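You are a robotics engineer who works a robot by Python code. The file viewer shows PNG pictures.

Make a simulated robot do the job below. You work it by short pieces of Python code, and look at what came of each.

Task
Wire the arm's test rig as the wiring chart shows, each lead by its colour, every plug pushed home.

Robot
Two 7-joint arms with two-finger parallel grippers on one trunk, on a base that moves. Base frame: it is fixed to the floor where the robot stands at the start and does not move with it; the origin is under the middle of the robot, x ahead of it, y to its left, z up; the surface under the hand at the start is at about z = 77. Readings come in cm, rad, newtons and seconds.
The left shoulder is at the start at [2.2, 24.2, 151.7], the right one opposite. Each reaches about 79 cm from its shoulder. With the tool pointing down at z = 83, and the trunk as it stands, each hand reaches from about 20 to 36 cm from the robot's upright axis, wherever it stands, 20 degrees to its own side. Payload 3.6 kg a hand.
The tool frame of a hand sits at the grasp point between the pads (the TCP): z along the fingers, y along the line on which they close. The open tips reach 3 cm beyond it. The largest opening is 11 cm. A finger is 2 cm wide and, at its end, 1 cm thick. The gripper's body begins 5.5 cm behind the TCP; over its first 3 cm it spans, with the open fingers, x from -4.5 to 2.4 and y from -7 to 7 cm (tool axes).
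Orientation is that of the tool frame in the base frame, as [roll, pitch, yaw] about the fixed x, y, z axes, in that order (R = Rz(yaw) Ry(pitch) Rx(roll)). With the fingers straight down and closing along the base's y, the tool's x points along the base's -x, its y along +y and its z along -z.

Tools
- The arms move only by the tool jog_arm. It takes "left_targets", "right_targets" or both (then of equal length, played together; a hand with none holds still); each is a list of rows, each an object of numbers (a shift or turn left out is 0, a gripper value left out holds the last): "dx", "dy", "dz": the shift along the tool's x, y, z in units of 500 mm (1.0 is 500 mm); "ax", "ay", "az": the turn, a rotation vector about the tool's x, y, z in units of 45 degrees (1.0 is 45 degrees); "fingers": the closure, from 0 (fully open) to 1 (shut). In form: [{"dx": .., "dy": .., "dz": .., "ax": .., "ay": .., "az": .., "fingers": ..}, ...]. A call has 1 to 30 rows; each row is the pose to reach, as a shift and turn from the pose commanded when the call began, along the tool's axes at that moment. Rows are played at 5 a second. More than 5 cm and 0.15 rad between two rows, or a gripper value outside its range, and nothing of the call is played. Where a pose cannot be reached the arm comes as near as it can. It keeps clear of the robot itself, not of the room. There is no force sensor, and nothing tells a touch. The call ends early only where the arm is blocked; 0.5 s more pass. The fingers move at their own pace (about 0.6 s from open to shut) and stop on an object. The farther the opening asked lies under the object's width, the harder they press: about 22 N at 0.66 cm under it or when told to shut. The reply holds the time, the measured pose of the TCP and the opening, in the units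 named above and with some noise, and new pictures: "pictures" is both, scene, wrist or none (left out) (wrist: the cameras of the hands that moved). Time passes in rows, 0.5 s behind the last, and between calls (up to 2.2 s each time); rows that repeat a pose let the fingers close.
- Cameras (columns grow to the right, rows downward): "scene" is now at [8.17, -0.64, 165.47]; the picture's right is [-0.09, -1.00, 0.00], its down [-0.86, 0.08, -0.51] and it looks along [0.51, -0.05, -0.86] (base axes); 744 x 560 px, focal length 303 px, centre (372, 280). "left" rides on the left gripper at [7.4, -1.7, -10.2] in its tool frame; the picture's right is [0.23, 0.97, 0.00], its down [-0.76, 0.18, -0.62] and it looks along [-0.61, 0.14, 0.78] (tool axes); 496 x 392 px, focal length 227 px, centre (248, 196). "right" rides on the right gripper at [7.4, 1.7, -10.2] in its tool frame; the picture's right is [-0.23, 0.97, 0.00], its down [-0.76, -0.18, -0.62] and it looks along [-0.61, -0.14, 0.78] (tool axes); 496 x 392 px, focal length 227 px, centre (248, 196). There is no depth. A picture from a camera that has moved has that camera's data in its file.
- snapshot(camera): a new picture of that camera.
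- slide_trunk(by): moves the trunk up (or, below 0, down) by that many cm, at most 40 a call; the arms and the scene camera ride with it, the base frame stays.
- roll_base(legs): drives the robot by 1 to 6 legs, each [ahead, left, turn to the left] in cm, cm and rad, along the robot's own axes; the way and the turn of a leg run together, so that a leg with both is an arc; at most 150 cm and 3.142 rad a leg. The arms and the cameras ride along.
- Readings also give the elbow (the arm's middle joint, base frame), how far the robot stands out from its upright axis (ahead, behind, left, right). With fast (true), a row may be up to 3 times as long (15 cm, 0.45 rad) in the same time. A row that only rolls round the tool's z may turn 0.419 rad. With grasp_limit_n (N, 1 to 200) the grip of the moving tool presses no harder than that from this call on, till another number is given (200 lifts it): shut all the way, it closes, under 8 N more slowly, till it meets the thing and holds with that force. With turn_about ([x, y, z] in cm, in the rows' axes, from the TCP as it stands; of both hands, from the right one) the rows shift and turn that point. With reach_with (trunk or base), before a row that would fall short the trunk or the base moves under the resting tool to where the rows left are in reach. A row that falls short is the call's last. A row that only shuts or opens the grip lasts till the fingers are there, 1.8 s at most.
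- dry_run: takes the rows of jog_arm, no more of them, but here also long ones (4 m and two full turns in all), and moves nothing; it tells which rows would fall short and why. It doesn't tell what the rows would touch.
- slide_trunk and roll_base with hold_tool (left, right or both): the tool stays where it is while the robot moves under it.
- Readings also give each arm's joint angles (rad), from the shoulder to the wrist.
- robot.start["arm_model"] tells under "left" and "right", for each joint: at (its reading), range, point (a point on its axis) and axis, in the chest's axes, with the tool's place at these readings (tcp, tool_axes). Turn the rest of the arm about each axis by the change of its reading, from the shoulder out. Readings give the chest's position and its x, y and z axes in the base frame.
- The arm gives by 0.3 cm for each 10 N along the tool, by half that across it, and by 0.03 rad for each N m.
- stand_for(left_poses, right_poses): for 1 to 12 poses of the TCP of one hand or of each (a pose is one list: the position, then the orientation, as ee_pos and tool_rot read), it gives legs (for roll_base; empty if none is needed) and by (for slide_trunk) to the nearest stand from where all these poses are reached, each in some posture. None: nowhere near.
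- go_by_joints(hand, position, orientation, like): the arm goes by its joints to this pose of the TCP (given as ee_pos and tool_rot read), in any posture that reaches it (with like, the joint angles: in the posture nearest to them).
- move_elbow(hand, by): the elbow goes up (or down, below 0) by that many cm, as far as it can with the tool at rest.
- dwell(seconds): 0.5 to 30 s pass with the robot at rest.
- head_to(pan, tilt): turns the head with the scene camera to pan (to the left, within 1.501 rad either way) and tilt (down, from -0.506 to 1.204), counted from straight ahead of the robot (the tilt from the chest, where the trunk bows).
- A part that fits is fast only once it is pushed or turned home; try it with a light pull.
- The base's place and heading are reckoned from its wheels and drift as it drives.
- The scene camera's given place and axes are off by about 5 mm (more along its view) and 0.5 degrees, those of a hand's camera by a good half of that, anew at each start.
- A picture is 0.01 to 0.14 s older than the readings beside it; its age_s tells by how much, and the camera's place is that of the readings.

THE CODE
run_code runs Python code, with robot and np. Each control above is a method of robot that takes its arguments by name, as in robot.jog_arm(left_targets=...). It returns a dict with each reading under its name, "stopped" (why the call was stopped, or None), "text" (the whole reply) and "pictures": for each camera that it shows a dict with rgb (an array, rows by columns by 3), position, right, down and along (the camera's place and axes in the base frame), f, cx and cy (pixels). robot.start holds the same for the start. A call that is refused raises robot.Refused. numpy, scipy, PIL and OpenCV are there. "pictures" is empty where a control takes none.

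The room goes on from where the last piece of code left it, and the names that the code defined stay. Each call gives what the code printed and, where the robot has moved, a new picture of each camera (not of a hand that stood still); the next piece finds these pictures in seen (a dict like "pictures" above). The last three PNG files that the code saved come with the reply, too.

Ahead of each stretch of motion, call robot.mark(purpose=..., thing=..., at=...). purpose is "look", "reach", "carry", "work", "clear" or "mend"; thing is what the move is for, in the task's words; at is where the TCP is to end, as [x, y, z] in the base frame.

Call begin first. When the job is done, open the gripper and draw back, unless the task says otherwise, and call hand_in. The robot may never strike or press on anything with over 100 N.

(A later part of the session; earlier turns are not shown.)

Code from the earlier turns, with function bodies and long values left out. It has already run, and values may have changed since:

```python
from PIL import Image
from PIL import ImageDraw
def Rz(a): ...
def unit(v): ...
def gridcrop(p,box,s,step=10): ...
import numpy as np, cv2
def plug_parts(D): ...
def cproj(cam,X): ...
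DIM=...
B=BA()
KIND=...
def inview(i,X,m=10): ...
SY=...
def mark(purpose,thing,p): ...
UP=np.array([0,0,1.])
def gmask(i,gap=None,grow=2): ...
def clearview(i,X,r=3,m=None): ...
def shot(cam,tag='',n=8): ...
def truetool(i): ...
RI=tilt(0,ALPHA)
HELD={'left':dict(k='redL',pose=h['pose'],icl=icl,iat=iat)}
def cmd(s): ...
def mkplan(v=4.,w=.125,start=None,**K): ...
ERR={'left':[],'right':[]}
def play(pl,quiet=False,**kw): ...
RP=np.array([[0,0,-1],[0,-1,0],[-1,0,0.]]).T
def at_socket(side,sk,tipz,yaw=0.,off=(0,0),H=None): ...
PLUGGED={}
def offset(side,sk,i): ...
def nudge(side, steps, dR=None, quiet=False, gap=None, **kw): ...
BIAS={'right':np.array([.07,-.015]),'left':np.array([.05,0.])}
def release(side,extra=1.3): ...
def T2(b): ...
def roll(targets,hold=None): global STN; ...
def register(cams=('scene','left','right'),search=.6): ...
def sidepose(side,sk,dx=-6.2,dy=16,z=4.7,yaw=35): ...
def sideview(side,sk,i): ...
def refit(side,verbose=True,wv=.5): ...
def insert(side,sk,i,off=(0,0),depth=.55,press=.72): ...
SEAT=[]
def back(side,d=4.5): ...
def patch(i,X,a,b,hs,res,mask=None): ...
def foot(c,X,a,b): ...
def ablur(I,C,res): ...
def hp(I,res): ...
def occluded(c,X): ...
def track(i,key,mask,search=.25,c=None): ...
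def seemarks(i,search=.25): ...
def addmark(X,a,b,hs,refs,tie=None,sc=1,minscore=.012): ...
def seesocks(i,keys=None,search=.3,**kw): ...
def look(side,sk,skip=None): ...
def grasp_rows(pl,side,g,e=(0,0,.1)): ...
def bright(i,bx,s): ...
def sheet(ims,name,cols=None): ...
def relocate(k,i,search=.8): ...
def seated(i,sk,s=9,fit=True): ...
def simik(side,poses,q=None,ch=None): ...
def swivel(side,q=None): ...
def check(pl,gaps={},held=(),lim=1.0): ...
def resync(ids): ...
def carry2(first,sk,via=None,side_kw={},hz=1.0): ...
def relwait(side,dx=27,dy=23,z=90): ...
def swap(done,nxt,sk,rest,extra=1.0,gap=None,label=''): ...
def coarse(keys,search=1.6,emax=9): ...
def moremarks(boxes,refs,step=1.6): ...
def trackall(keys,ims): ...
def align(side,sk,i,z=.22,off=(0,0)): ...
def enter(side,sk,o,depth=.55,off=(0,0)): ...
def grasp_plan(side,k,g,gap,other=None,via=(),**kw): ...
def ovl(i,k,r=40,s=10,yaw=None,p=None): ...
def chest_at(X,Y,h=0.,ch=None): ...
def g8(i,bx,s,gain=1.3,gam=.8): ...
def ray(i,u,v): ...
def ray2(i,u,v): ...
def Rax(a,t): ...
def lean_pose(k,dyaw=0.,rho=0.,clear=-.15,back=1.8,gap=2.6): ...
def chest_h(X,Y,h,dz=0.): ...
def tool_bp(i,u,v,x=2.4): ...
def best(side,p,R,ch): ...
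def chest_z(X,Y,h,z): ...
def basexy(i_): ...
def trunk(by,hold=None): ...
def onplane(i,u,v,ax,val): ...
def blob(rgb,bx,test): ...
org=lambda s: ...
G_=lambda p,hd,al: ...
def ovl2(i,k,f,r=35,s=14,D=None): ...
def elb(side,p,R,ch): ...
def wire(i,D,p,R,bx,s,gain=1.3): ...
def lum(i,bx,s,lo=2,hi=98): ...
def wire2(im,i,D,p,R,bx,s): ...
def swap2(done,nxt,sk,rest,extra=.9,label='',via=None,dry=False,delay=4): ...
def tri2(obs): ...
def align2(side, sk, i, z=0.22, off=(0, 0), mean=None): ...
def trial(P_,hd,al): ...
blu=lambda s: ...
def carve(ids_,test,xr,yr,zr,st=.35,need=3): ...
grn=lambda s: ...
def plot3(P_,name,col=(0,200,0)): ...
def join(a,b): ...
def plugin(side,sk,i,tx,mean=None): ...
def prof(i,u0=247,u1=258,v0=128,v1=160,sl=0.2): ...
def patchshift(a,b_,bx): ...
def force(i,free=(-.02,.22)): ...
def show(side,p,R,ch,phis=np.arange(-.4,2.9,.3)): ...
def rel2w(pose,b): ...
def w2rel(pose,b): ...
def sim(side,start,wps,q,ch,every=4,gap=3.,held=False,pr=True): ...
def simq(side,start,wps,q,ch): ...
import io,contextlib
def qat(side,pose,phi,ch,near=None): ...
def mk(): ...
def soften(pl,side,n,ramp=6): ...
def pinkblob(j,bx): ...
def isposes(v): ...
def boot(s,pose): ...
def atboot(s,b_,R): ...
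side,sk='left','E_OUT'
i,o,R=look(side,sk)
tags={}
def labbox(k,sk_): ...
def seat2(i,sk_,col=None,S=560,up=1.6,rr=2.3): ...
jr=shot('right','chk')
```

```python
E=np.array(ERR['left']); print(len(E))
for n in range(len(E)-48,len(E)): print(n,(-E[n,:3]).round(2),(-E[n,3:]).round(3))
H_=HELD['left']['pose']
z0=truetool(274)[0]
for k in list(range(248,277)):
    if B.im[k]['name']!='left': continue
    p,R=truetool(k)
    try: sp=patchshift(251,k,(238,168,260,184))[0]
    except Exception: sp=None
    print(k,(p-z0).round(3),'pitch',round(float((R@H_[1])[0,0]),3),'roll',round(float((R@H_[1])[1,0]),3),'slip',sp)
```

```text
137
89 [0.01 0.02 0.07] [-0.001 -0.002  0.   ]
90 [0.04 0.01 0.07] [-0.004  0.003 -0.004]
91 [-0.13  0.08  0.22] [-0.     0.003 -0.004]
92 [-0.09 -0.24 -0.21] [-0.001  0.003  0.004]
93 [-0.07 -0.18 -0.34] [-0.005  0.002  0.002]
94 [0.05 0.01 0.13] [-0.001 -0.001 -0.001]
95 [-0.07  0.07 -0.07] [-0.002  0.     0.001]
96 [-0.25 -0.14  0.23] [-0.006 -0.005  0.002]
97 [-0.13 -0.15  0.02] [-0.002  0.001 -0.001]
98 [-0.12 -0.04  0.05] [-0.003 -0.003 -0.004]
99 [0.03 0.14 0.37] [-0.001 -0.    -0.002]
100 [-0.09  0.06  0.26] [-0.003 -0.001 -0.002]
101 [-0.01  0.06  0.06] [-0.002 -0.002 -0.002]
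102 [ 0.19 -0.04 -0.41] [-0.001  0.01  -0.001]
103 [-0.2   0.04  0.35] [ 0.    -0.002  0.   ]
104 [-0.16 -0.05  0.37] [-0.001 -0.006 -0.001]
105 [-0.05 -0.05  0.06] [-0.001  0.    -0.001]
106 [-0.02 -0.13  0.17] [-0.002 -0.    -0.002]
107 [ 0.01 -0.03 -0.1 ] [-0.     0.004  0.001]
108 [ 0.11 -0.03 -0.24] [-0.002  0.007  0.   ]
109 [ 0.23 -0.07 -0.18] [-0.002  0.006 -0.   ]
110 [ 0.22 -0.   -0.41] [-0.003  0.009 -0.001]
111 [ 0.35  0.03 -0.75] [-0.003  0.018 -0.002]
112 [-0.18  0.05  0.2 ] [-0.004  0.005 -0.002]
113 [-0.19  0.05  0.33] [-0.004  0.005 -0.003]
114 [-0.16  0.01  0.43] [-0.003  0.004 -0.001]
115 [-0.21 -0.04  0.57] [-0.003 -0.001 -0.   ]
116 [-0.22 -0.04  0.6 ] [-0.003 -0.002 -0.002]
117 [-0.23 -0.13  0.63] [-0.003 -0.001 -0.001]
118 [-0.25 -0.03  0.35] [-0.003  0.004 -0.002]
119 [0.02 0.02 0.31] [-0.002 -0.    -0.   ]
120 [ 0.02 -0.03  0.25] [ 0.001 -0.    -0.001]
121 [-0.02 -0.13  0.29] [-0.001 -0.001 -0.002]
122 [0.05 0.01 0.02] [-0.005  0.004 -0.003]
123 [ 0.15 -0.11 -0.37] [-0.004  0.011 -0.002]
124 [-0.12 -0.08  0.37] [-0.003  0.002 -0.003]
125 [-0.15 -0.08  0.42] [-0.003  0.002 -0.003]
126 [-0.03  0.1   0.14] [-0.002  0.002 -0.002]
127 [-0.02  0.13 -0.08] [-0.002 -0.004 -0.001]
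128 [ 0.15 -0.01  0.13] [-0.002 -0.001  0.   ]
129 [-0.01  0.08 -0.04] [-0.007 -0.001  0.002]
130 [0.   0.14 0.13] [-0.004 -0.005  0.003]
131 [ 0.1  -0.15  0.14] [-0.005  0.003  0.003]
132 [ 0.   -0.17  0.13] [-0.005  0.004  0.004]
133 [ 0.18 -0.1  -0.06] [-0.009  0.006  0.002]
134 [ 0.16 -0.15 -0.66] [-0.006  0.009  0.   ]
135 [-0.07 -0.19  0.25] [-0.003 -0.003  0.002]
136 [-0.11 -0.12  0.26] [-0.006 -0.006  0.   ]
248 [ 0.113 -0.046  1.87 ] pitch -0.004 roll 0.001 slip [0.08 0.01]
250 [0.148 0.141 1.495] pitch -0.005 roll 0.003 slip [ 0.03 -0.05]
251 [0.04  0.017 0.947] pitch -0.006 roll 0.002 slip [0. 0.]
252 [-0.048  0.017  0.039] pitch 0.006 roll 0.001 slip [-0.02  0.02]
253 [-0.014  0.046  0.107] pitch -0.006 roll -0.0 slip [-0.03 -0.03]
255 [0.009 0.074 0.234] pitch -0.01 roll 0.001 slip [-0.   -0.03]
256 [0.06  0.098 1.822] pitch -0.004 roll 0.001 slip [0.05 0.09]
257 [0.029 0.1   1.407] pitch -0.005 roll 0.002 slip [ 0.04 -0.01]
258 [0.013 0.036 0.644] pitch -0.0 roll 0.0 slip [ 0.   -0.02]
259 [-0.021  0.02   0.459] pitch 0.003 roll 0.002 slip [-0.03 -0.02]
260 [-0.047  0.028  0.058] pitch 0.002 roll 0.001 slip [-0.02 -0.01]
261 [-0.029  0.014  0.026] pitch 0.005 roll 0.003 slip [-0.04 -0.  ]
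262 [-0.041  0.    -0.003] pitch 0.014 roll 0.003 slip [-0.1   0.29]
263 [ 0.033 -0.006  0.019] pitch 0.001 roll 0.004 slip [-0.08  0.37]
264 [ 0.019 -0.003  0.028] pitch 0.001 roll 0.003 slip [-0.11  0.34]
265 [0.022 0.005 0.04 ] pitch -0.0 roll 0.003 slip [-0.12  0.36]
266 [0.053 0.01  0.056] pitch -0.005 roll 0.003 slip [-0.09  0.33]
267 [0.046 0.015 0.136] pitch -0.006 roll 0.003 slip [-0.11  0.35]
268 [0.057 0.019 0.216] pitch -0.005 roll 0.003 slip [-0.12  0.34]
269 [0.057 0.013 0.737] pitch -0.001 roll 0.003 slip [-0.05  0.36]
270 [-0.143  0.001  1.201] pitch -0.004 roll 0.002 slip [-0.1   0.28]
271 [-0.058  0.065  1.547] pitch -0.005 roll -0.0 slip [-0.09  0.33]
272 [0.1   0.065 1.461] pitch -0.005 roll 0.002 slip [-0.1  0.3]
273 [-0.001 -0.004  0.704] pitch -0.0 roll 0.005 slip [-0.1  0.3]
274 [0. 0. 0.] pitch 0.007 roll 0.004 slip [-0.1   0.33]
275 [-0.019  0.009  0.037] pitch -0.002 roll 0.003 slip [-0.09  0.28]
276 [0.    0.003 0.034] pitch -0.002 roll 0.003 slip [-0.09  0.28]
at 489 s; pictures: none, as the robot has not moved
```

```python
from scipy.ndimage import map_coordinates as mc
def lean(i,sk_,col=None,hs=np.arange(.35,1.96,.08),ret=False):
    c=B.cam(i); D=DIM[KIND[col or PLUGGED[sk_]]]; p=B[sk_]; img=(c['rgb'].astype(float)/255)**1.0
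    d=p-c['p']; d[2]=0; d=unit(d); t=np.array([-d[1],d[0],0])       # sideways (to the left of the view ray)
    if D['round']: hw=D['W']/2
    else: r=D['r']; hw=abs(t[0])*(D['T']/2-r)+abs(t[1])*(D['W']/2-r)+r
    pxcm=np.linalg.norm(cproj(c,p+t*.5+UP)-cproj(c,p-t*.5+UP)); w=2.6/pxcm; xs=np.linspace(-w,w,27); out={}
    for sg in(1,-1):
        # tangent point of the silhouette
        q=t*sg*hw if D['round'] else np.array([np.sign(sg*t[0])*(D['T']/2-r),np.sign(sg*t[1])*(D['W']/2-r),0])+sg*t*r
        es=[]
        for h in hs:
            uv=cproj(c,p+q+h*UP+xs[:,None]*sg*t)-.5; pr=np.stack([mc(img[...,ch],[uv[:,1],uv[:,0]],order=3,mode='nearest') for ch in range(3)],1)
            fg,bg=pr[:4].mean(0),pr[-4:].mean(0); k=fg-bg; al=((pr-bg)@k)/(k@k); es.append((sg*(np.trapezoid(np.clip(al,0,1),xs)-w),np.linalg.norm(k)))
        out[sg]=np.array(es)
    res=[]
    for sg in(1,-1):
        e,k=out[sg].T; W_=np.minimum(k,.35)
        for it in range(4):
            A=np.c_[np.ones(len(hs)),hs-1.15]; x=np.linalg.lstsq(A*W_[:,None],e*W_,rcond=None)[0]; r_=e-A@x; W_=np.minimum(k,.35)/np.sqrt(1+(r_/.012)**2)
        res.append((x[0],x[1],np.median(np.abs(r_))))
    res=np.array(res)
    return dict(t=t[:2].round(2),px=round(pxcm,1),off=round(res[:,0].mean(),3),lean=res[:,1].round(3),m=round(res[:,1].mean(),3),mad=res[:,2].round(3))
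for sk_ in PLUGGED:
    first=max(k for (t,s),ks in tags.items() if t==sk_ for k in ks); cand=[]
    for k in range(first+1,len(B.im)):
        if B.im[k]['name']=='scene': continue
        c=B.cam(k); v=B[sk_]+UP-c['p']; dep=v@c['R'][:,2]
        if dep>5 and inview(k,B[sk_]+UP,25) and abs(v[2])/np.linalg.norm(v)<.62 and c['f']/dep>9.5 and clearview(k,B[sk_]+1.2*UP,int(1.1*c['f']/dep),gmask(k)): cand.append(k)
    print(sk_,cand)
    for k in cand[:1]+cand[len(cand)//2:len(cand)//2+1]+cand[-1:]: print('    ',k,lean(k,sk_))
```

```text
216 {'t': array([-0.63,  0.78]), 'px': np.float64(14.5), 'off': np.float64(-0.065), 'lean': array([-0.038, -0.024]), 'm': np.float64(-0.031), 'mad': array([0.002, 0.002])}
STOP [96, 114, 116, 117, 118, 119, 120, 121, 122, 123, 124, 125, 140, 141, 142, 143, 144, 145, 146, 147]
     96 {'t': array([-0.01,  1.  ]), 'px': np.float64(10.6), 'off': np.float64(0.023), 'lean': array([0.063, 0.034]), 'm': np.float64(0.048), 'mad': array([0.014, 0.005])}
     124 {'t': array([0.38, 0.93]), 'px': np.float64(18.2), 'off': np.float64(0.002), 'lean': array([-0.031,  0.047]), 'm': np.float64(0.008), 'mad': array([0.006, 0.009])}
     147 {'t': array([0.55, 0.83]), 'px': np.float64(21.8), 'off': np.float64(0.001), 'lean': array([-0.01 ,  0.012]), 'm': np.float64(0.001), 'mad': array([0.002, 0.004])}
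C_STOP [115, 120, 122, 123, 124, 125, 140, 148, 150, 152, 153, 154, 185, 187, 192, 194, 196, 197, 198, 206, 209, 210, 211, 212, 213]
     115 {'t': array([-0.01,  1.  ]), 'px': np.float64(13.7), 'off': np.float64(0.012), 'lean': array([ 0.044, -0.017]), 'm': np.float64(0.014), 'mad': array([0.01 , 0.004])}
     185 {'t': array([0.33, 0.95]), 'px': np.float64(14.8), 'off': np.float64(-0.02), 'lean': array([ 0.006, -0.021]), 'm': np.float64(-0.007), 'mad': array([0.004, 0.004])}
     213 {'t': array([0.44, 0.9 ]), 'px': np.float64(11.6), 'off': np.float64(-0.019), 'lean': array([-0.026,  0.02 ]), 'm': np.float64(-0.003), 'mad': array([0.003, 0.008])}
CAM [121, 141, 143, 283]
     121 {'t': array([0.07, 1.  ]), 'px': np.float64(11.9), 'off': np.float64(0.0), 'lean': array([-0.003,  0.016]), 'm': np.float64(0.006), 'mad': array([0.004, 0.006])}
     143 {'t': array([-0.05,  1.  ]), 'px': np.float64(12.8), 'off': np.float64(0.0), 'lean': array([-0.003,  0.007]), 'm': np.float64(0.002), 'mad': array([0.004, 0.004])}
     283 {'t': array([-0.99, -0.13]), 'px': np.float64(16.2), 'off': np.float64(0.012), 'lean': array([-0.015, -0.025]), 'm': np.float64(-0.02), 'mad': array([0.003, 0.004])}
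C_UB [140, 142, 144, 148, 150, 152, 153, 154, 185, 187, 189, 190, 191]
     140 {'t': array([0.14, 0.99]), 'px': np.float64(15.4), 'off': np.float64(0.002), 'lean': array([0.007, 0.042]), 'm': np.float64(0.025), 'mad': array([0.006, 0.006])}
     153 {'t': array([-0.38,  0.92]), 'px': np.float64(11.3), 'off': np.float64(0.018), 'lean': array([-0.027, -0.043]), 'm': np.float64(-0.035), 'mad': array([0.003, 0.024])}
     191 {'t': array([0.67, 0.75]), 'px': np.float64(16.9), 'off': np.float64(0.0), 'lean': array([-0.001,  0.01 ]), 'm': np.float64(0.005), 'mad': array([0.003, 0.002])}
C_UA [148, 150, 152, 153, 154, 185, 187, 189, 190, 191, 206, 209, 210, 211, 212, 213]
     148 {'t': array([-0.49,  0.87]), 'px': np.float64(12.3), 'off': np.float64(-0.057), 'lean': array([-0.029, -0.008]), 'm': np.float64(-0.018), 'mad': array([0.003, 0.013])}
     190 {'t': array([0.53, 0.85]), 'px': np.float64(15.8), 'off': np.float64(0.008), 'lean': array([0.006, 0.026]), 'm': np.float64(0.016), 'mad': array([0.005, 0.004])}
     213 {'t': array([0.54, 0.84]), 'px': np.float64(12.9), 'off': np.float64(0.007), 'lean': array([0.005, 0.028]), 'm': np.float64(0.016), 'mad': array([0.005, 0.005])}
JOG [156, 184, 302, 304, 305, 306, 307, 308, 309, 310]
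     156 {'t': array([0.01, 1.  ]), 'px': np.float64(10.3), 'off': np.float64(0.038), 'lean': array([0.071, 0.008]), 'm': np.float64(0.039), 'mad': array([0.03 , 0.008])}
     306 {'t': array([0.75, 0.66]), 'px': np.float64(17.8), 'off': np.float64(0.018), 'lean': array([ 0.01 , -0.028]), 'm': np.float64(-0.009), 'mad': array([0.009, 0.04 ])}
     310 {'t': array([0.75, 0.67]), 'px': np.float64(17.9), 'off': np.float64(0.023), 'lean': array([-0.006, -0.015]), 'm': np.float64(-0.01), 'mad': array([0.006, 0.005])}
C_BUS [192, 194, 196, 197, 198, 302, 305, 306, 307, 308, 309, 310]
     192 {'t': array([0.46, 0.89]), 'px': np.float64(11.7), 'off': np.float64(0.012), 'lean': array([ 0.009, -0.024]), 'm': np.float64(-0.008), 'mad': array([0.003, 0.006])}
     305 {'t': array([-0.28,  0.96]), 'px': np.float64(10.4), 'off': np.float64(0.017), 'lean': array([0.022, 0.014]), 'm': np.float64(0.018), 'mad': array([0.003, 0.009])}
     310 {'t': array([-0.27,  0.96]), 'px': np.float64(10.5), 'off': np.float64(0.031), 'lean': array([ 0.006, -0.005]), 'm': np.float64(0.0), 'mad': array([0.006, 0.004])}
B_IN [206, 209, 210, 216, 217, 219, 220, 221, 248, 250, 251, 252, 253, 255, 256, 257, 258, 259, 260, 261, 262, 263, 264, 265, 266, 267, 268, 269, 270, 271, 272, 273, 274, 275, 276, 303, 311, 313, 314, 315, 316, 317]
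     206 {'t': array([-0.39,  0.92]), 'px': np.float64(14.5), 'off': np.float64(-0.041), 'lean': array([-0.035, -0.014]), 'm': np.float64(-0.024), 'mad': array([0.016, 0.004])}
     263 {'t': array([0.54, 0.84]), 'px': np.float64(21.8), 'off': np.float64(-0.004), 'lean': array([0.034, 0.043]), 'm': np.float64(0.038), 'mad': array([0.005, 0.012])}
     317 {'t': array([0.33, 0.94]), 'px': np.float64(17.7), 'off': np.float64(0.018), 'lean': array([-0.044, -0.002]), 'm': np.float64(-0.023), 'mad': array([0.017, 0.002])}
B_OUT [216, 217, 219, 220, 221, 242, 244, 245, 246, 247, 303, 311, 313, 314, 315, 316, 317]
     216 {'t': array([-0.38,  0.93]), 'px': np.float64(18.4), 'off': np.float64(-0.029), 'lean': array([-0.01 ,  0.002]), 'm': np.float64(-0.004), 'mad': array([0.005, 0.005])}
     246 {'t': array([-0.59,  0.81]), 'px': np.float64(24.2), 'off': np.float64(-0.022), 'lean': array([-0.001,  0.018]), 'm': np.float64(0.008), 'mad': array([0.006, 0.009])}
     317 {'t': array([0.54, 0.84]), 'px': np.float64(21.7), 'off': np.float64(-0.007), 'lean': array([-0.028,  0.019]), 'm': np.float64(-0.004), 'mad': array([0.008, 0.025])}
H_IN [222, 242, 244, 245, 247, 249, 254, 302, 304, 305, 306, 307, 308, 309, 310, 312, 318]
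     222 {'t': array([-0.51,  0.86]), 'px': np.float64(13.1), 'off': np.float64(-0.01), 'lean': array([ 0.04 , -0.028]), 'm': np.float64(0.006), 'mad': array([0.01 , 0.005])}
     304 {'t': array([-0.59,  0.81]), 'px': np.float64(23.6), 'off': np.float64(-0.006), 'lean': array([-0.011, -0.01 ]), 'm': np.float64(-0.01), 'mad': array([0.002, 0.004])}
     318 {'t': array([-0.3 ,  0.95]), 'px': np.float64(9.7), 'off': np.float64(0.002), 'lean': array([-0.004,  0.032]), 'm': np.float64(0.014), 'mad': array([0.009, 0.044])}
H_OUT [249, 254, 302, 304, 305, 306, 307, 308, 309, 310, 312, 318]
     249 {'t': array([0.1, 1. ]), 'px': np.float64(13.4), 'off': np.float64(-0.046), 'lean': array([ 0.003, -0.034]), 'm': np.float64(-0.016), 'mad': array([0.039, 0.008])}
     307 {'t': array([-0.39,  0.92]), 'px': np.float64(19.3), 'off': np.float64(-0.03), 'lean': array([-0.015,  0.017]), 'm': np.float64(0.001), 'mad': array([0.011, 0.02 ])}
     318 {'t': array([-0.11,  0.99]), 'px': np.float64(11.1), 'off': np.float64(0.02), 'lean': array([ 0.009, -0.021]), 'm': np.float64(-0.006), 'mad': array([0.009, 0.03 ])}
E_IN [311, 313]
     311 {'t': array([-0.37,  0.93]), 'px': np.float64(14.4), 'off': np.float64(-0.023), 'lean': array([-0.016,  0.019]), 'm': np.float64(0.002), 'mad': array([0.012, 0.007])}
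     313 {'t': array([-0.38,  0.93]), 'px': np.float64(14.4), 'off': np.float64(-0.008), 'lean': array([-0.014,  0.014]), 'm': np.float64(-0.0), 'mad': array([0.007, 0.01 ])}
     313 {'t': array([-0.38,  0.93]), 'px': np.float64(14.4), 'off': np.float64(-0.008), 'lean': array([-0.014,  0.014]), 'm': np.float64(-0.0), 'mad': array([0.007, 0.01 ])}
G_IN [312, 318]
     312 {'t': array([0.22, 0.98]), 'px': np.float64(15.4), 'off': np.float64(0.028), 'lean': array([ 0.003, -0.025]), 'm': np.float64(-0.011), 'mad': array([0.013, 0.004])}
     318 {'t': array([0.22, 0.98]), 'px': np.float64(15.6), 'off': np.float64(0.038), 'lean': array([-0.011, -0.032]), 'm': np.float64(-0.022), 'mad': array([0.018, 0.007])}
     318 {'t': array([0.22, 0.98]), 'px': np.float64(15.6), 'off': np.float64(0.038), 'lean': array([-0.011, -0.032]), 'm': np.float64(-0.022), 'mad': array([0.018, 0.007])}
at 489 s; pictures: none, as the robot has not moved
```

```python
def step(d,rows=2,ref=315,bx=(246,131,270,145),pb=(238,168,260,184)):
    d=np.array(d,float); nudge(side,[d*t for t in np.arange(1,rows+1)/rows],quiet=True)
    with contextlib.redirect_stdout(io.StringIO()): i,o,R=look(side,sk)
    try: sh,cc=patchshift(ref,i,bx); sh=round(-sh[1]/15.6,3) if cc>.9 else None
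    except Exception: sh=None
    print(i,'o',o.round(3),'lab',sh,'slip',patchshift(ref,i,pb)[0],'axis',R[:2,0].round(3),'c-t',(cmd(side)[0]-truetool(i)[0]).round(3),'rd',(-ERR[side][-1][:3]).round(2))
    return i,o
mark('mend','pink lead to ELBOW OUT',at_socket(side,sk,.3)[0])
i,o=step([0,0,.5],2)
i,o=step([.03,0,1.0],3)
```

```text
Traceback (most recent call last):
  File "code277", line 9, in <module>
    i,o=step([0,0,.5],2)
        ~~~~^^^^^^^^^^^^
  File "code277", line 3, in step
    with contextlib.redirect_stdout(io.StringIO()): i,o,R=look(side,sk)
                                                          ~~~~^^^^^^^^^
  File "code57", line 8, in look
    i=shot(side,sk); seesocks(i,search=.25,skip=(sk,) if skip is None else skip); B.solve(it=3,cov=False,verbose=False)
                                                                                  ~~~~~~~^^^^^^^^^^^^^^^^^^^^^^^^^^^^^^
AttributeError: 'numpy.ndarray' object has no attribute 'csr_matrix'
at 490 s; pictures: scene, left
```

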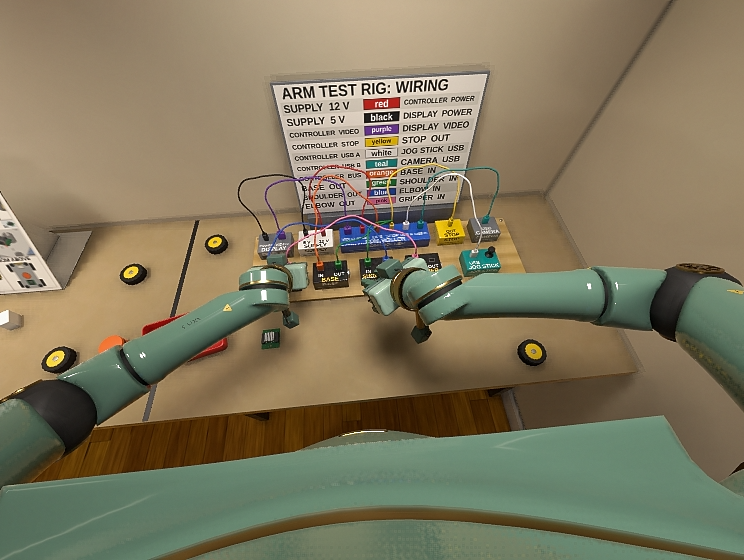

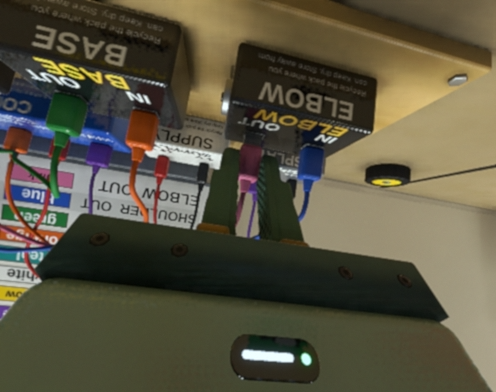

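```python
import scipy.sparse as sp
i,o,R=look(side,sk); print(-ERR[side][-1].round(3))
```

```text
320 tip-socket [ 0.076 -0.029 -0.359] axis [-0.002  0.008] yaw 0.001 n 0 5 res [0.07 0.17] cmd-true [-0.049 -0.112 -0.017]
[-0.06  -0.069 -0.014 -0.008 -0.002 -0.001]
at 490 s; pictures: none, as the robot has not moved
```

```python
i,o=step([.03,0,.4],3)
i,o=step([.02,0,.35],3)
```

```text
321 o [ 0.019 -0.07  -0.021] lab None slip [-0.   -0.02] axis [0.001 0.004] c-t [ 0.057 -0.094  0.054] rd [ 0.09 -0.08  0.05]
322 o [ 0.015 -0.213  0.365] lab None slip [ 0.   -0.07] axis [0.001 0.005] c-t [0.082 0.059 0.016] rd [ 0.12  0.11 -0.02]
at 491 s; pictures: scene, left
```

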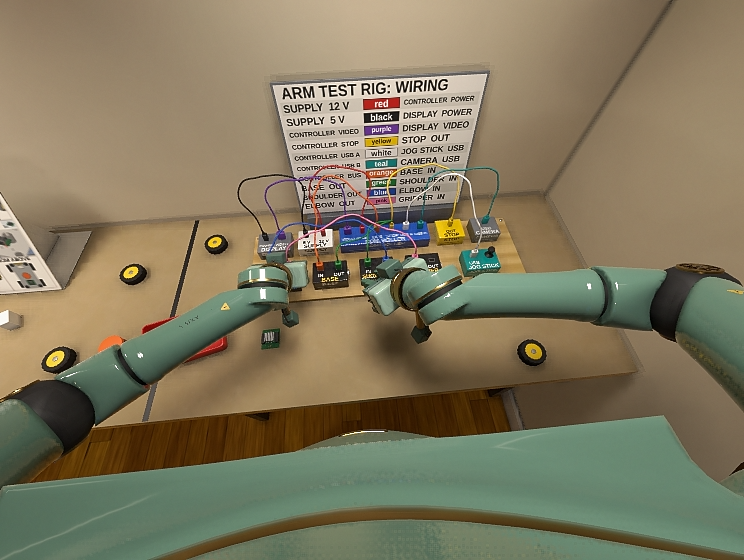

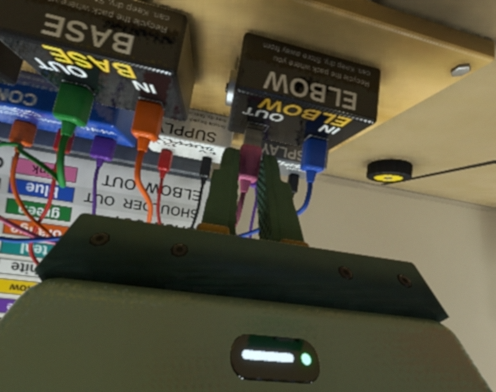

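```python
i=align2(side,sk,i,off=np.array([.08,0])-BIAS[side],mean=(.05,-.07)); o=offset(side,sk,i)[0]
if np.abs(o[:2]-[.08,0]).max()>.11:
    d=np.r_[([.08,0]-o[:2])*.6,-.05]; nudge(side,[d,d],quiet=True); i,o,R=look(side,sk)
print(o)
if np.abs(o[:2]-[.08,0]).max()<=.11:
    i,o,R=enter(side,sk,o,.75,np.array([.08,0])-BIAS[side]+(o[:2]-[.08,0])*.35)
```

```text
323 tip-socket [0.161 0.037 0.16 ] axis [0.    0.004] yaw -0.001 n 0 4 res [0.08 0.23] cmd-true [-0.027 -0.064  0.074]
[0.161 0.037 0.16 ]
324 tip-socket [ 0.065 -0.015 -0.609] axis [0.004 0.003] yaw -0.002 n 0 5 res [0.13 0.24] cmd-true [ 0.137 -0.042 -0.059]
at 493 s; pictures: scene, left
```

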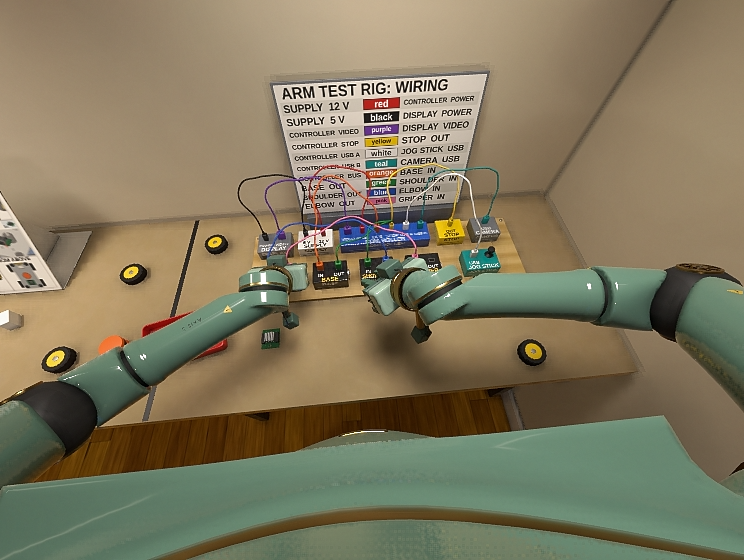

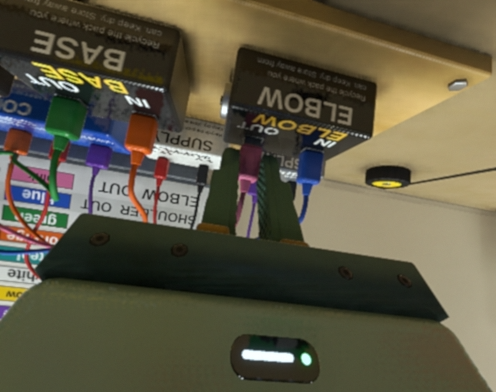

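```python
for d in ([.03,0,-.3],[.02,0,-.25],[.02,0,-.22],[.06,0,-.33]):
    i,o=step(d,1)
```

```text
325 o [ 0.082 -0.016 -0.725] lab None slip [-0.01 -0.  ] axis [0.007 0.005] c-t [ 0.163 -0.034 -0.236] rd [ 0.14 -0.05 -0.25]
326 o [ 0.074 -0.022 -0.789] lab None slip [0.01 0.01] axis [0.007 0.005] c-t [ 0.193 -0.028 -0.422] rd [ 0.22 -0.05 -0.4 ]
327 o [ 0.089 -0.014 -1.16 ] lab 0.074 slip [ 0.   -0.02] axis [0.005 0.006] c-t [ 0.189 -0.029 -0.274] rd [ 0.18 -0.05 -0.21]
328 o [ 0.104 -0.015 -1.225] lab -0.001 slip [0.02 0.01] axis [0.011 0.006] c-t [ 0.257 -0.025 -0.527] rd [ 0.2   0.01 -0.51]
at 495 s; pictures: scene, left
```

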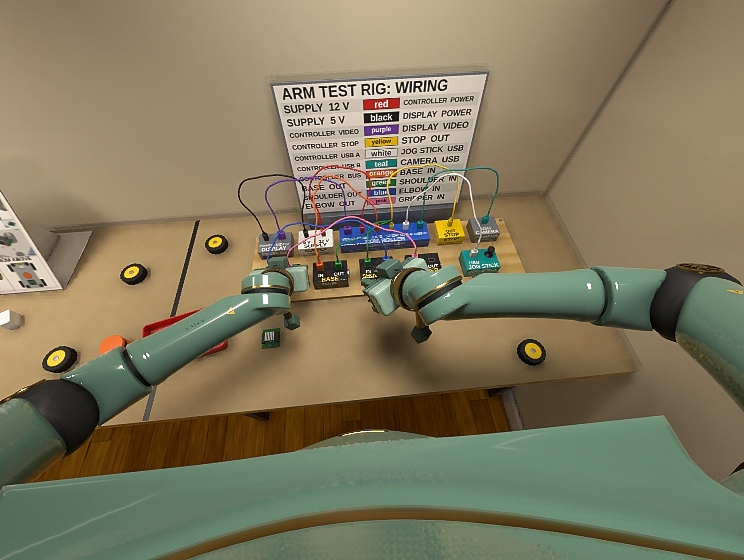

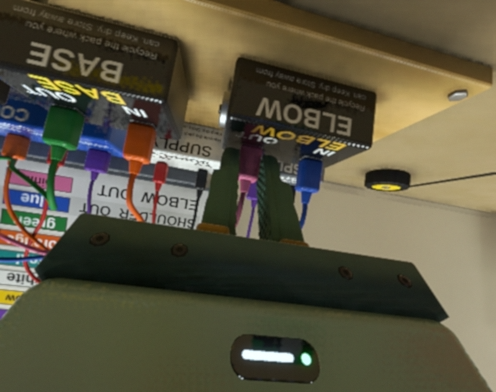

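```python
mark('work','pink lead to ELBOW OUT',at_socket(side,sk,-1.22)[0])
d=np.array([0,0,.18+.03])-(cmd(side)[0]-truetool(i)[0]); d[1]=0; print(d)
i,o=step(d,4,ref=328)
```

```text
[-0.257  0.     0.737]
329 o [ 0.086 -0.015 -1.219] lab 0.018 slip [-0.02 -0.02] axis [0.002 0.005] c-t [-0.022 -0.033  0.186] rd [-0.07 -0.04  0.19]
at 496 s; pictures: scene
```

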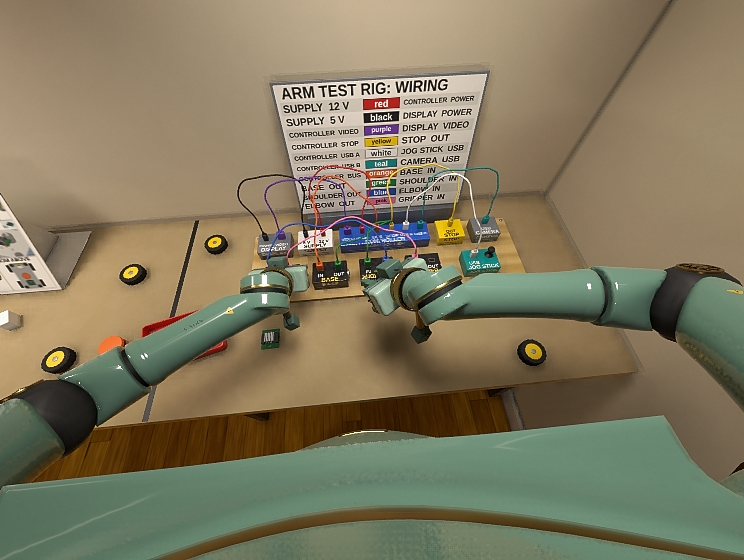

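```python
PLUGGED['E_OUT']='pink'; SEAT.append((side,sk,o.copy()))
endL=(np.array([50.,-8,93]),Rz(-.15)@RI); endR=(np.array([50.,-42,93]),Rz(.1)@RI)
def mk():
    bk=back('left'); return mkplan(left=[bk,endL],right=[endR],v=3.5)
ok=check(mk(),{'left':2.32},lim=1.2); print(ok)
assert ok
mark('clear','pink lead',endL[0]); release('left',.9); play(mk())
ids=register(('left','right','scene'),.3)
```

```text
left clear {('fing', 'plugE_OUT'): (0.36, 0)} span 0.1-2.0
  right clear {} span 0.1-2.0
  hands apart 11.7
7 rows: every row is in reach
   left elbow end [ 25.  20. 108.] Y range 12.0 20.0 zmin 105.0 margin 0.26 phi 1.1
   right elbow end [ 29. -71. 111.] Y range -71.0 -65.0 zmin 111.0 margin 0.27 phi 1.26
True
gap 2.31
left at [49.85 -8.17 92.85] err [-0.15 -0.17 -0.15] [-0.002  0.004  0.001] gap 2.31 q [ 0.36  0.83 -1.1   2.26  0.33 -1.46  1.6 ] elb [ 25.  20. 108.] t 498.2
right at [ 50.03 -42.22  93.13] err [ 0.03 -0.22  0.13] [ 0.005 -0.003  0.001] gap 2.29 q [ 0.64  0.86 -1.41  2.25  0.37 -1.54  1.86] elb [ 29. -71. 111.] t 498.2
st [-0.745 -0.534  0.173] [0.022 0.034 0.   ] base [ 11.993 -25.192  -0.007] [(330, 7, np.float64(0.14)), (331, 19, np.float64(0.06)), (332, 1, np.float64(0.0))]
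at 498 s; pictures: scene, right, left
```

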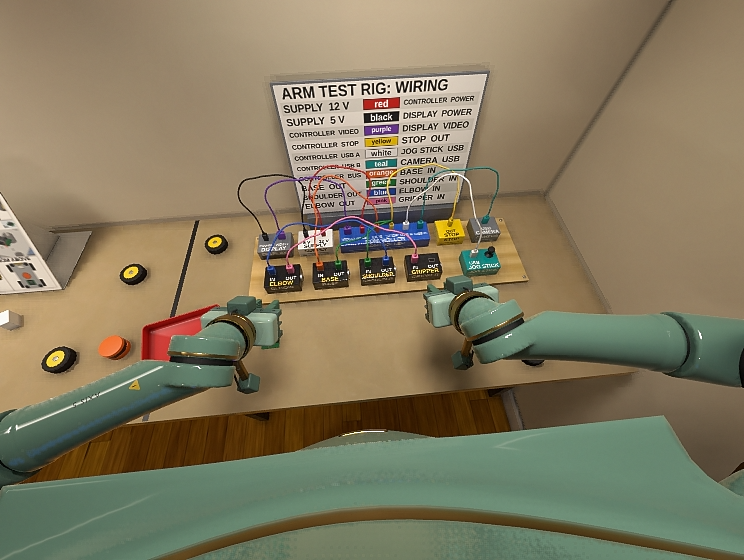

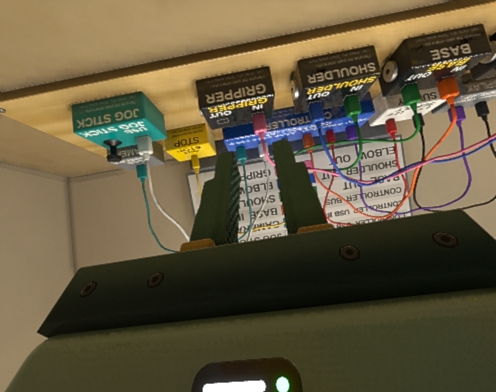

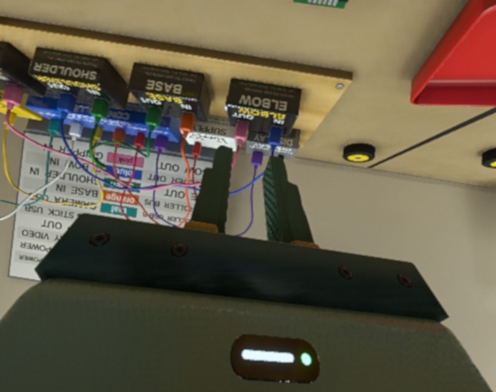

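```python
tiles=[]
for sk_ in PLUGGED:
    lastheld=max(k for k,m in enumerate(B.im) if m.get('tag')==sk_); bestk=None; bs=-1
    for k in range(max(lastheld+1,300),len(B.im)):
        if B.im[k]['name']=='scene': continue
        c=B.cam(k); v=B[sk_]+UP-c['p']; dep=v@c['R'][:,2]
        if dep>5 and inview(k,B[sk_]+UP,22) and clearview(k,B[sk_]+.9*UP,int(.9*c['f']/dep),gmask(k)):
            s_=c['f']/dep+.04*(k-300)
            if s_>bs: bs,bestk=s_,k
    if bestk is None: bestk=ids[2]
    tiles.append(seat2(bestk,sk_,S=360))
sheet(tiles,'a.png',5)
Image.fromarray(B.cam(ids[2])['rgb'].astype(np.uint8)[60:310,225:535]).resize((1550,1250),Image.BICUBIC).save('b.png')
print(PLUGGED)
```

```text
{'C_POW': 'red', 'S_12': 'red', 'S_5': 'black', 'D_POW': 'black', 'C_VID': 'purple', 'D_VID': 'purple', 'STOP': 'yellow', 'C_STOP': 'yellow', 'CAM': 'teal', 'C_UB': 'teal', 'C_UA': 'white', 'JOG': 'white', 'C_BUS': 'orange', 'B_IN': 'orange', 'B_OUT': 'green', 'H_IN': 'green', 'H_OUT': 'blue', 'E_IN': 'blue', 'G_IN': 'pink', 'E_OUT': 'pink'}
at 498 s; pictures: a.png, b.png
```

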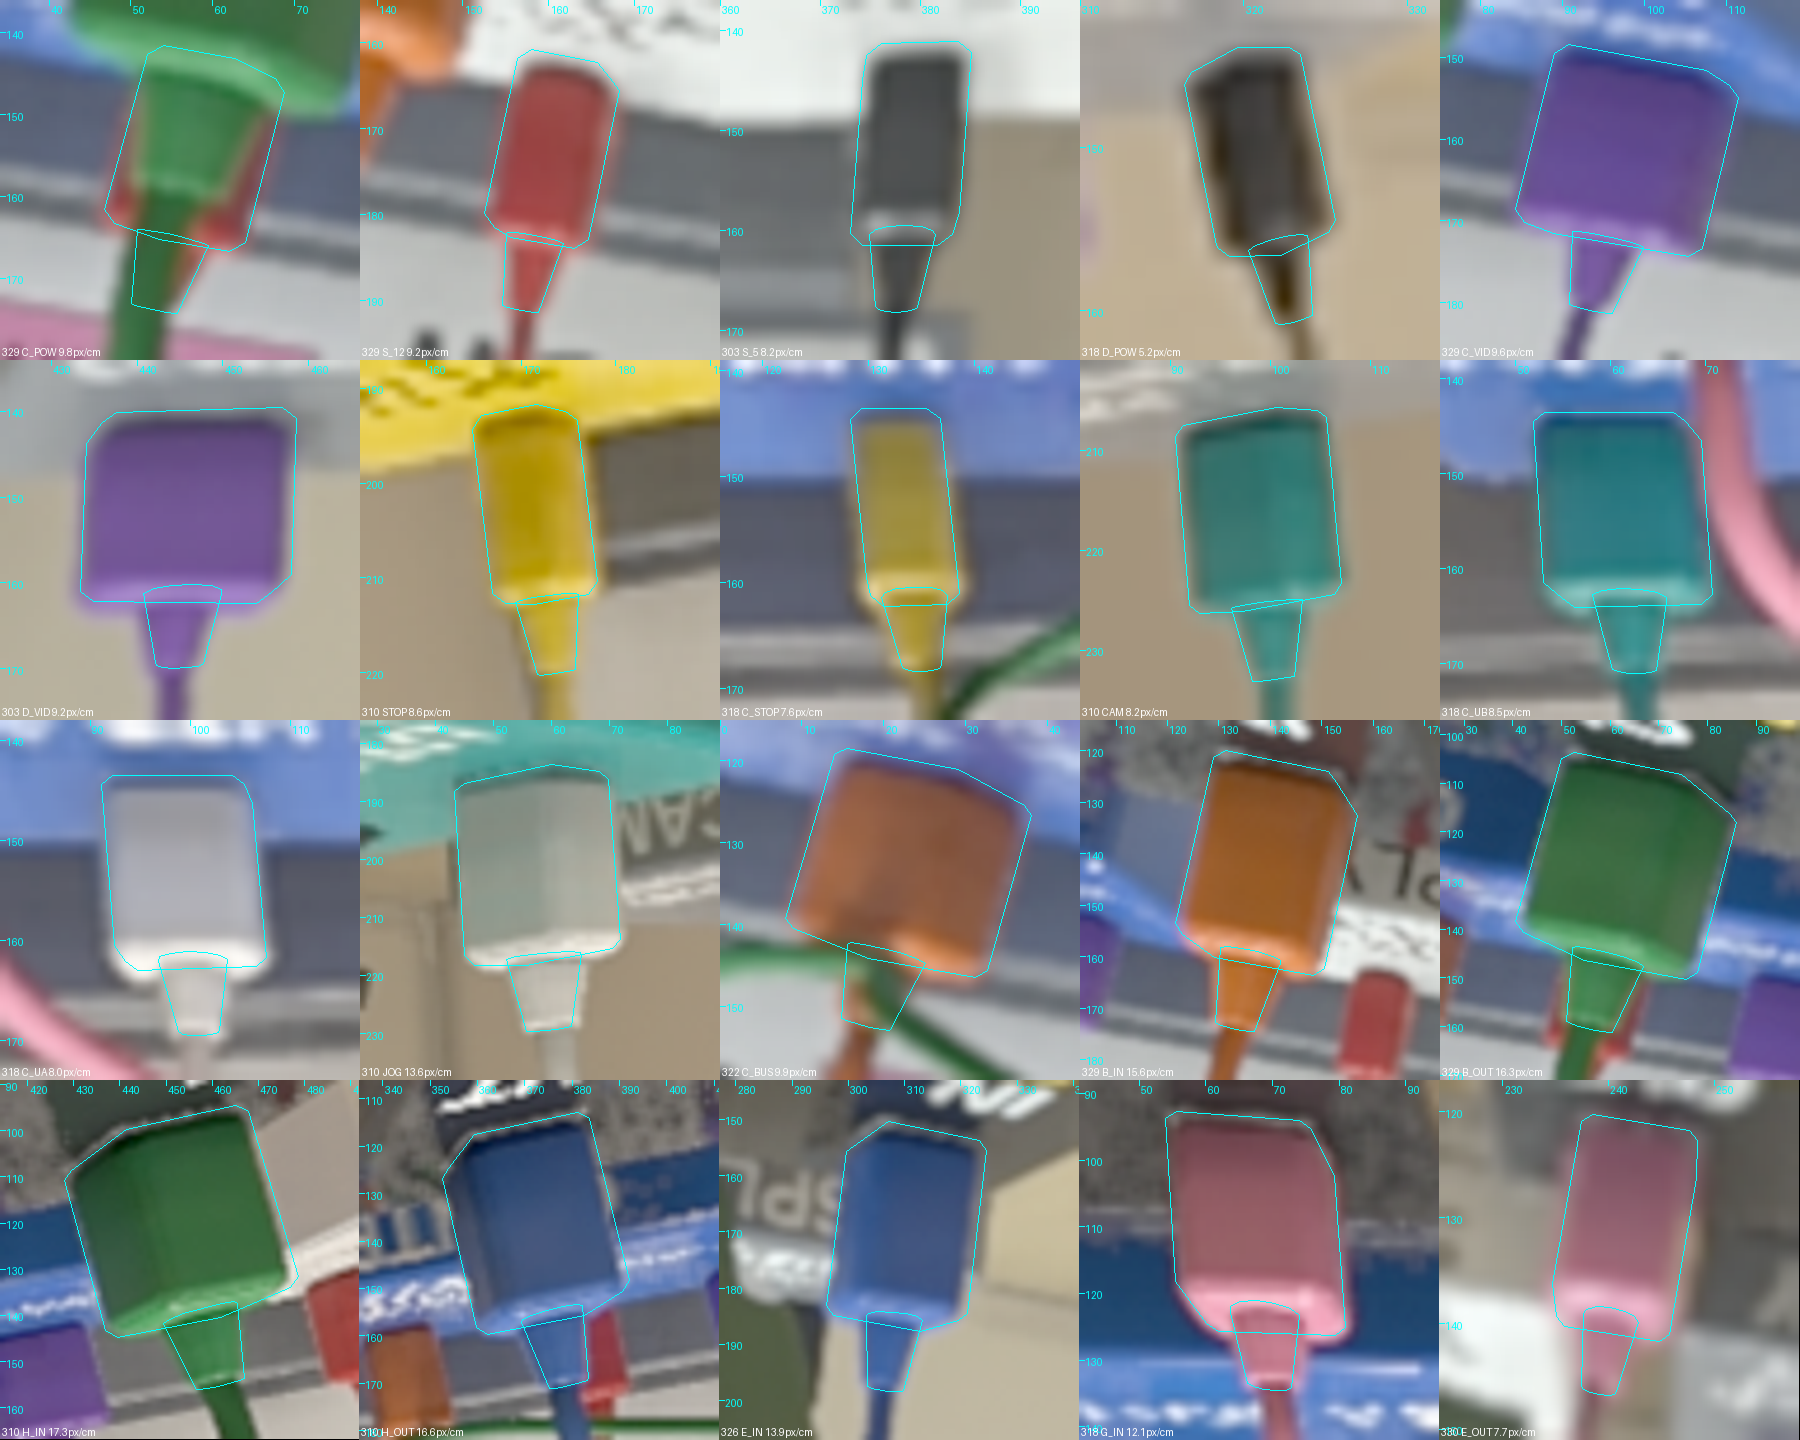

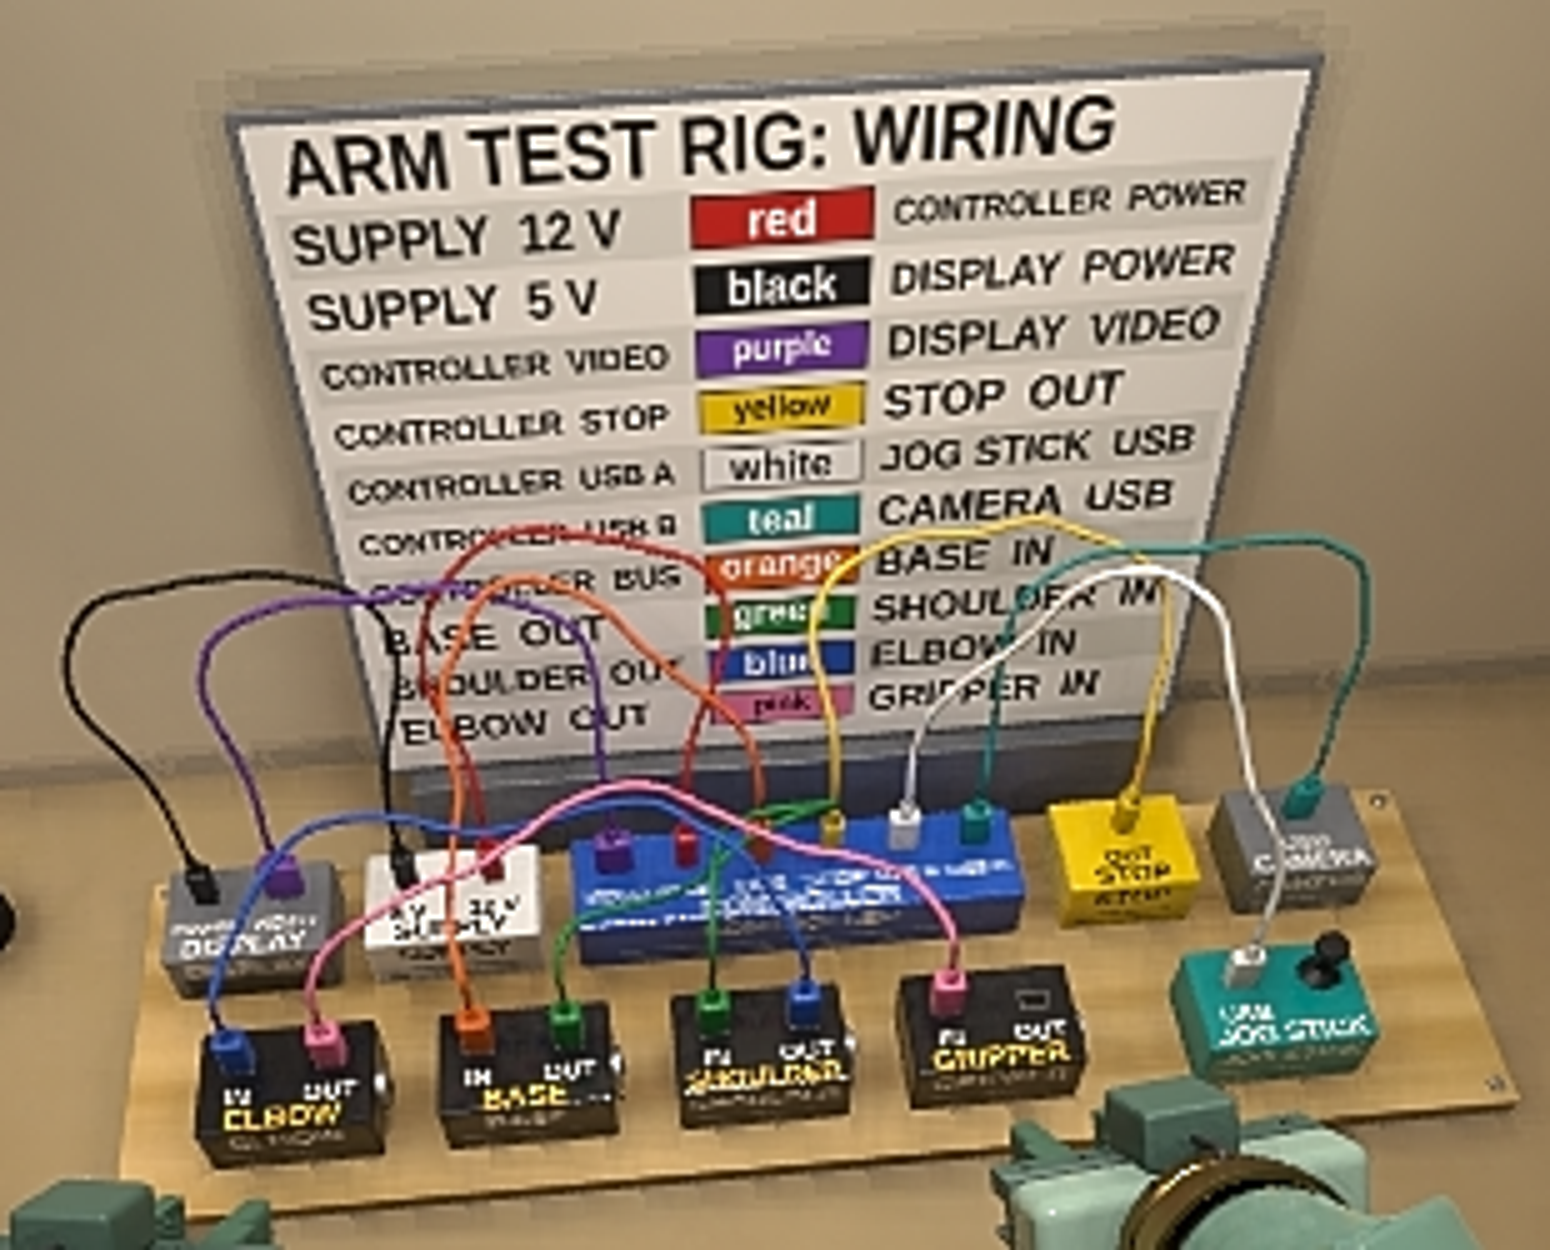

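```python
def orth(k,xr=(34,90),yr=(-88,60),s=9,z=78.):
    c=B.cam(k); xs=xr[1]-(np.arange(int((xr[1]-xr[0])*s))+.5)/s; ys=yr[1]-(np.arange(int((yr[1]-yr[0])*s))+.5)/s
    X=np.stack([*np.meshgrid(xs,ys,indexing='ij'),np.full((len(xs),len(ys)),z)],-1); uv=(cproj(c,X.reshape(-1,3)).reshape(X.shape[:2]+(2,))-.5).astype(np.float32)
    return Image.fromarray(cv2.remap(np.clip(c['rgb'],0,255).astype(np.uint8),uv[...,0],uv[...,1],cv2.INTER_CUBIC))
k0=[k for k,m in enumerate(B.im) if m['name']=='scene'][0]; print(k0)
sheet([orth(k0),orth(287),orth(ids[2])],'a.png',1)
sheet([seat2(318,'C_POW',S=400),seat2(310,'C_POW',S=400),seat2(ids[1],'C_POW',S=400),seat2(ids[1],'G_IN',S=400)],'b.png',4)
```

```text
0
at 498 s; pictures: a.png, b.png
```

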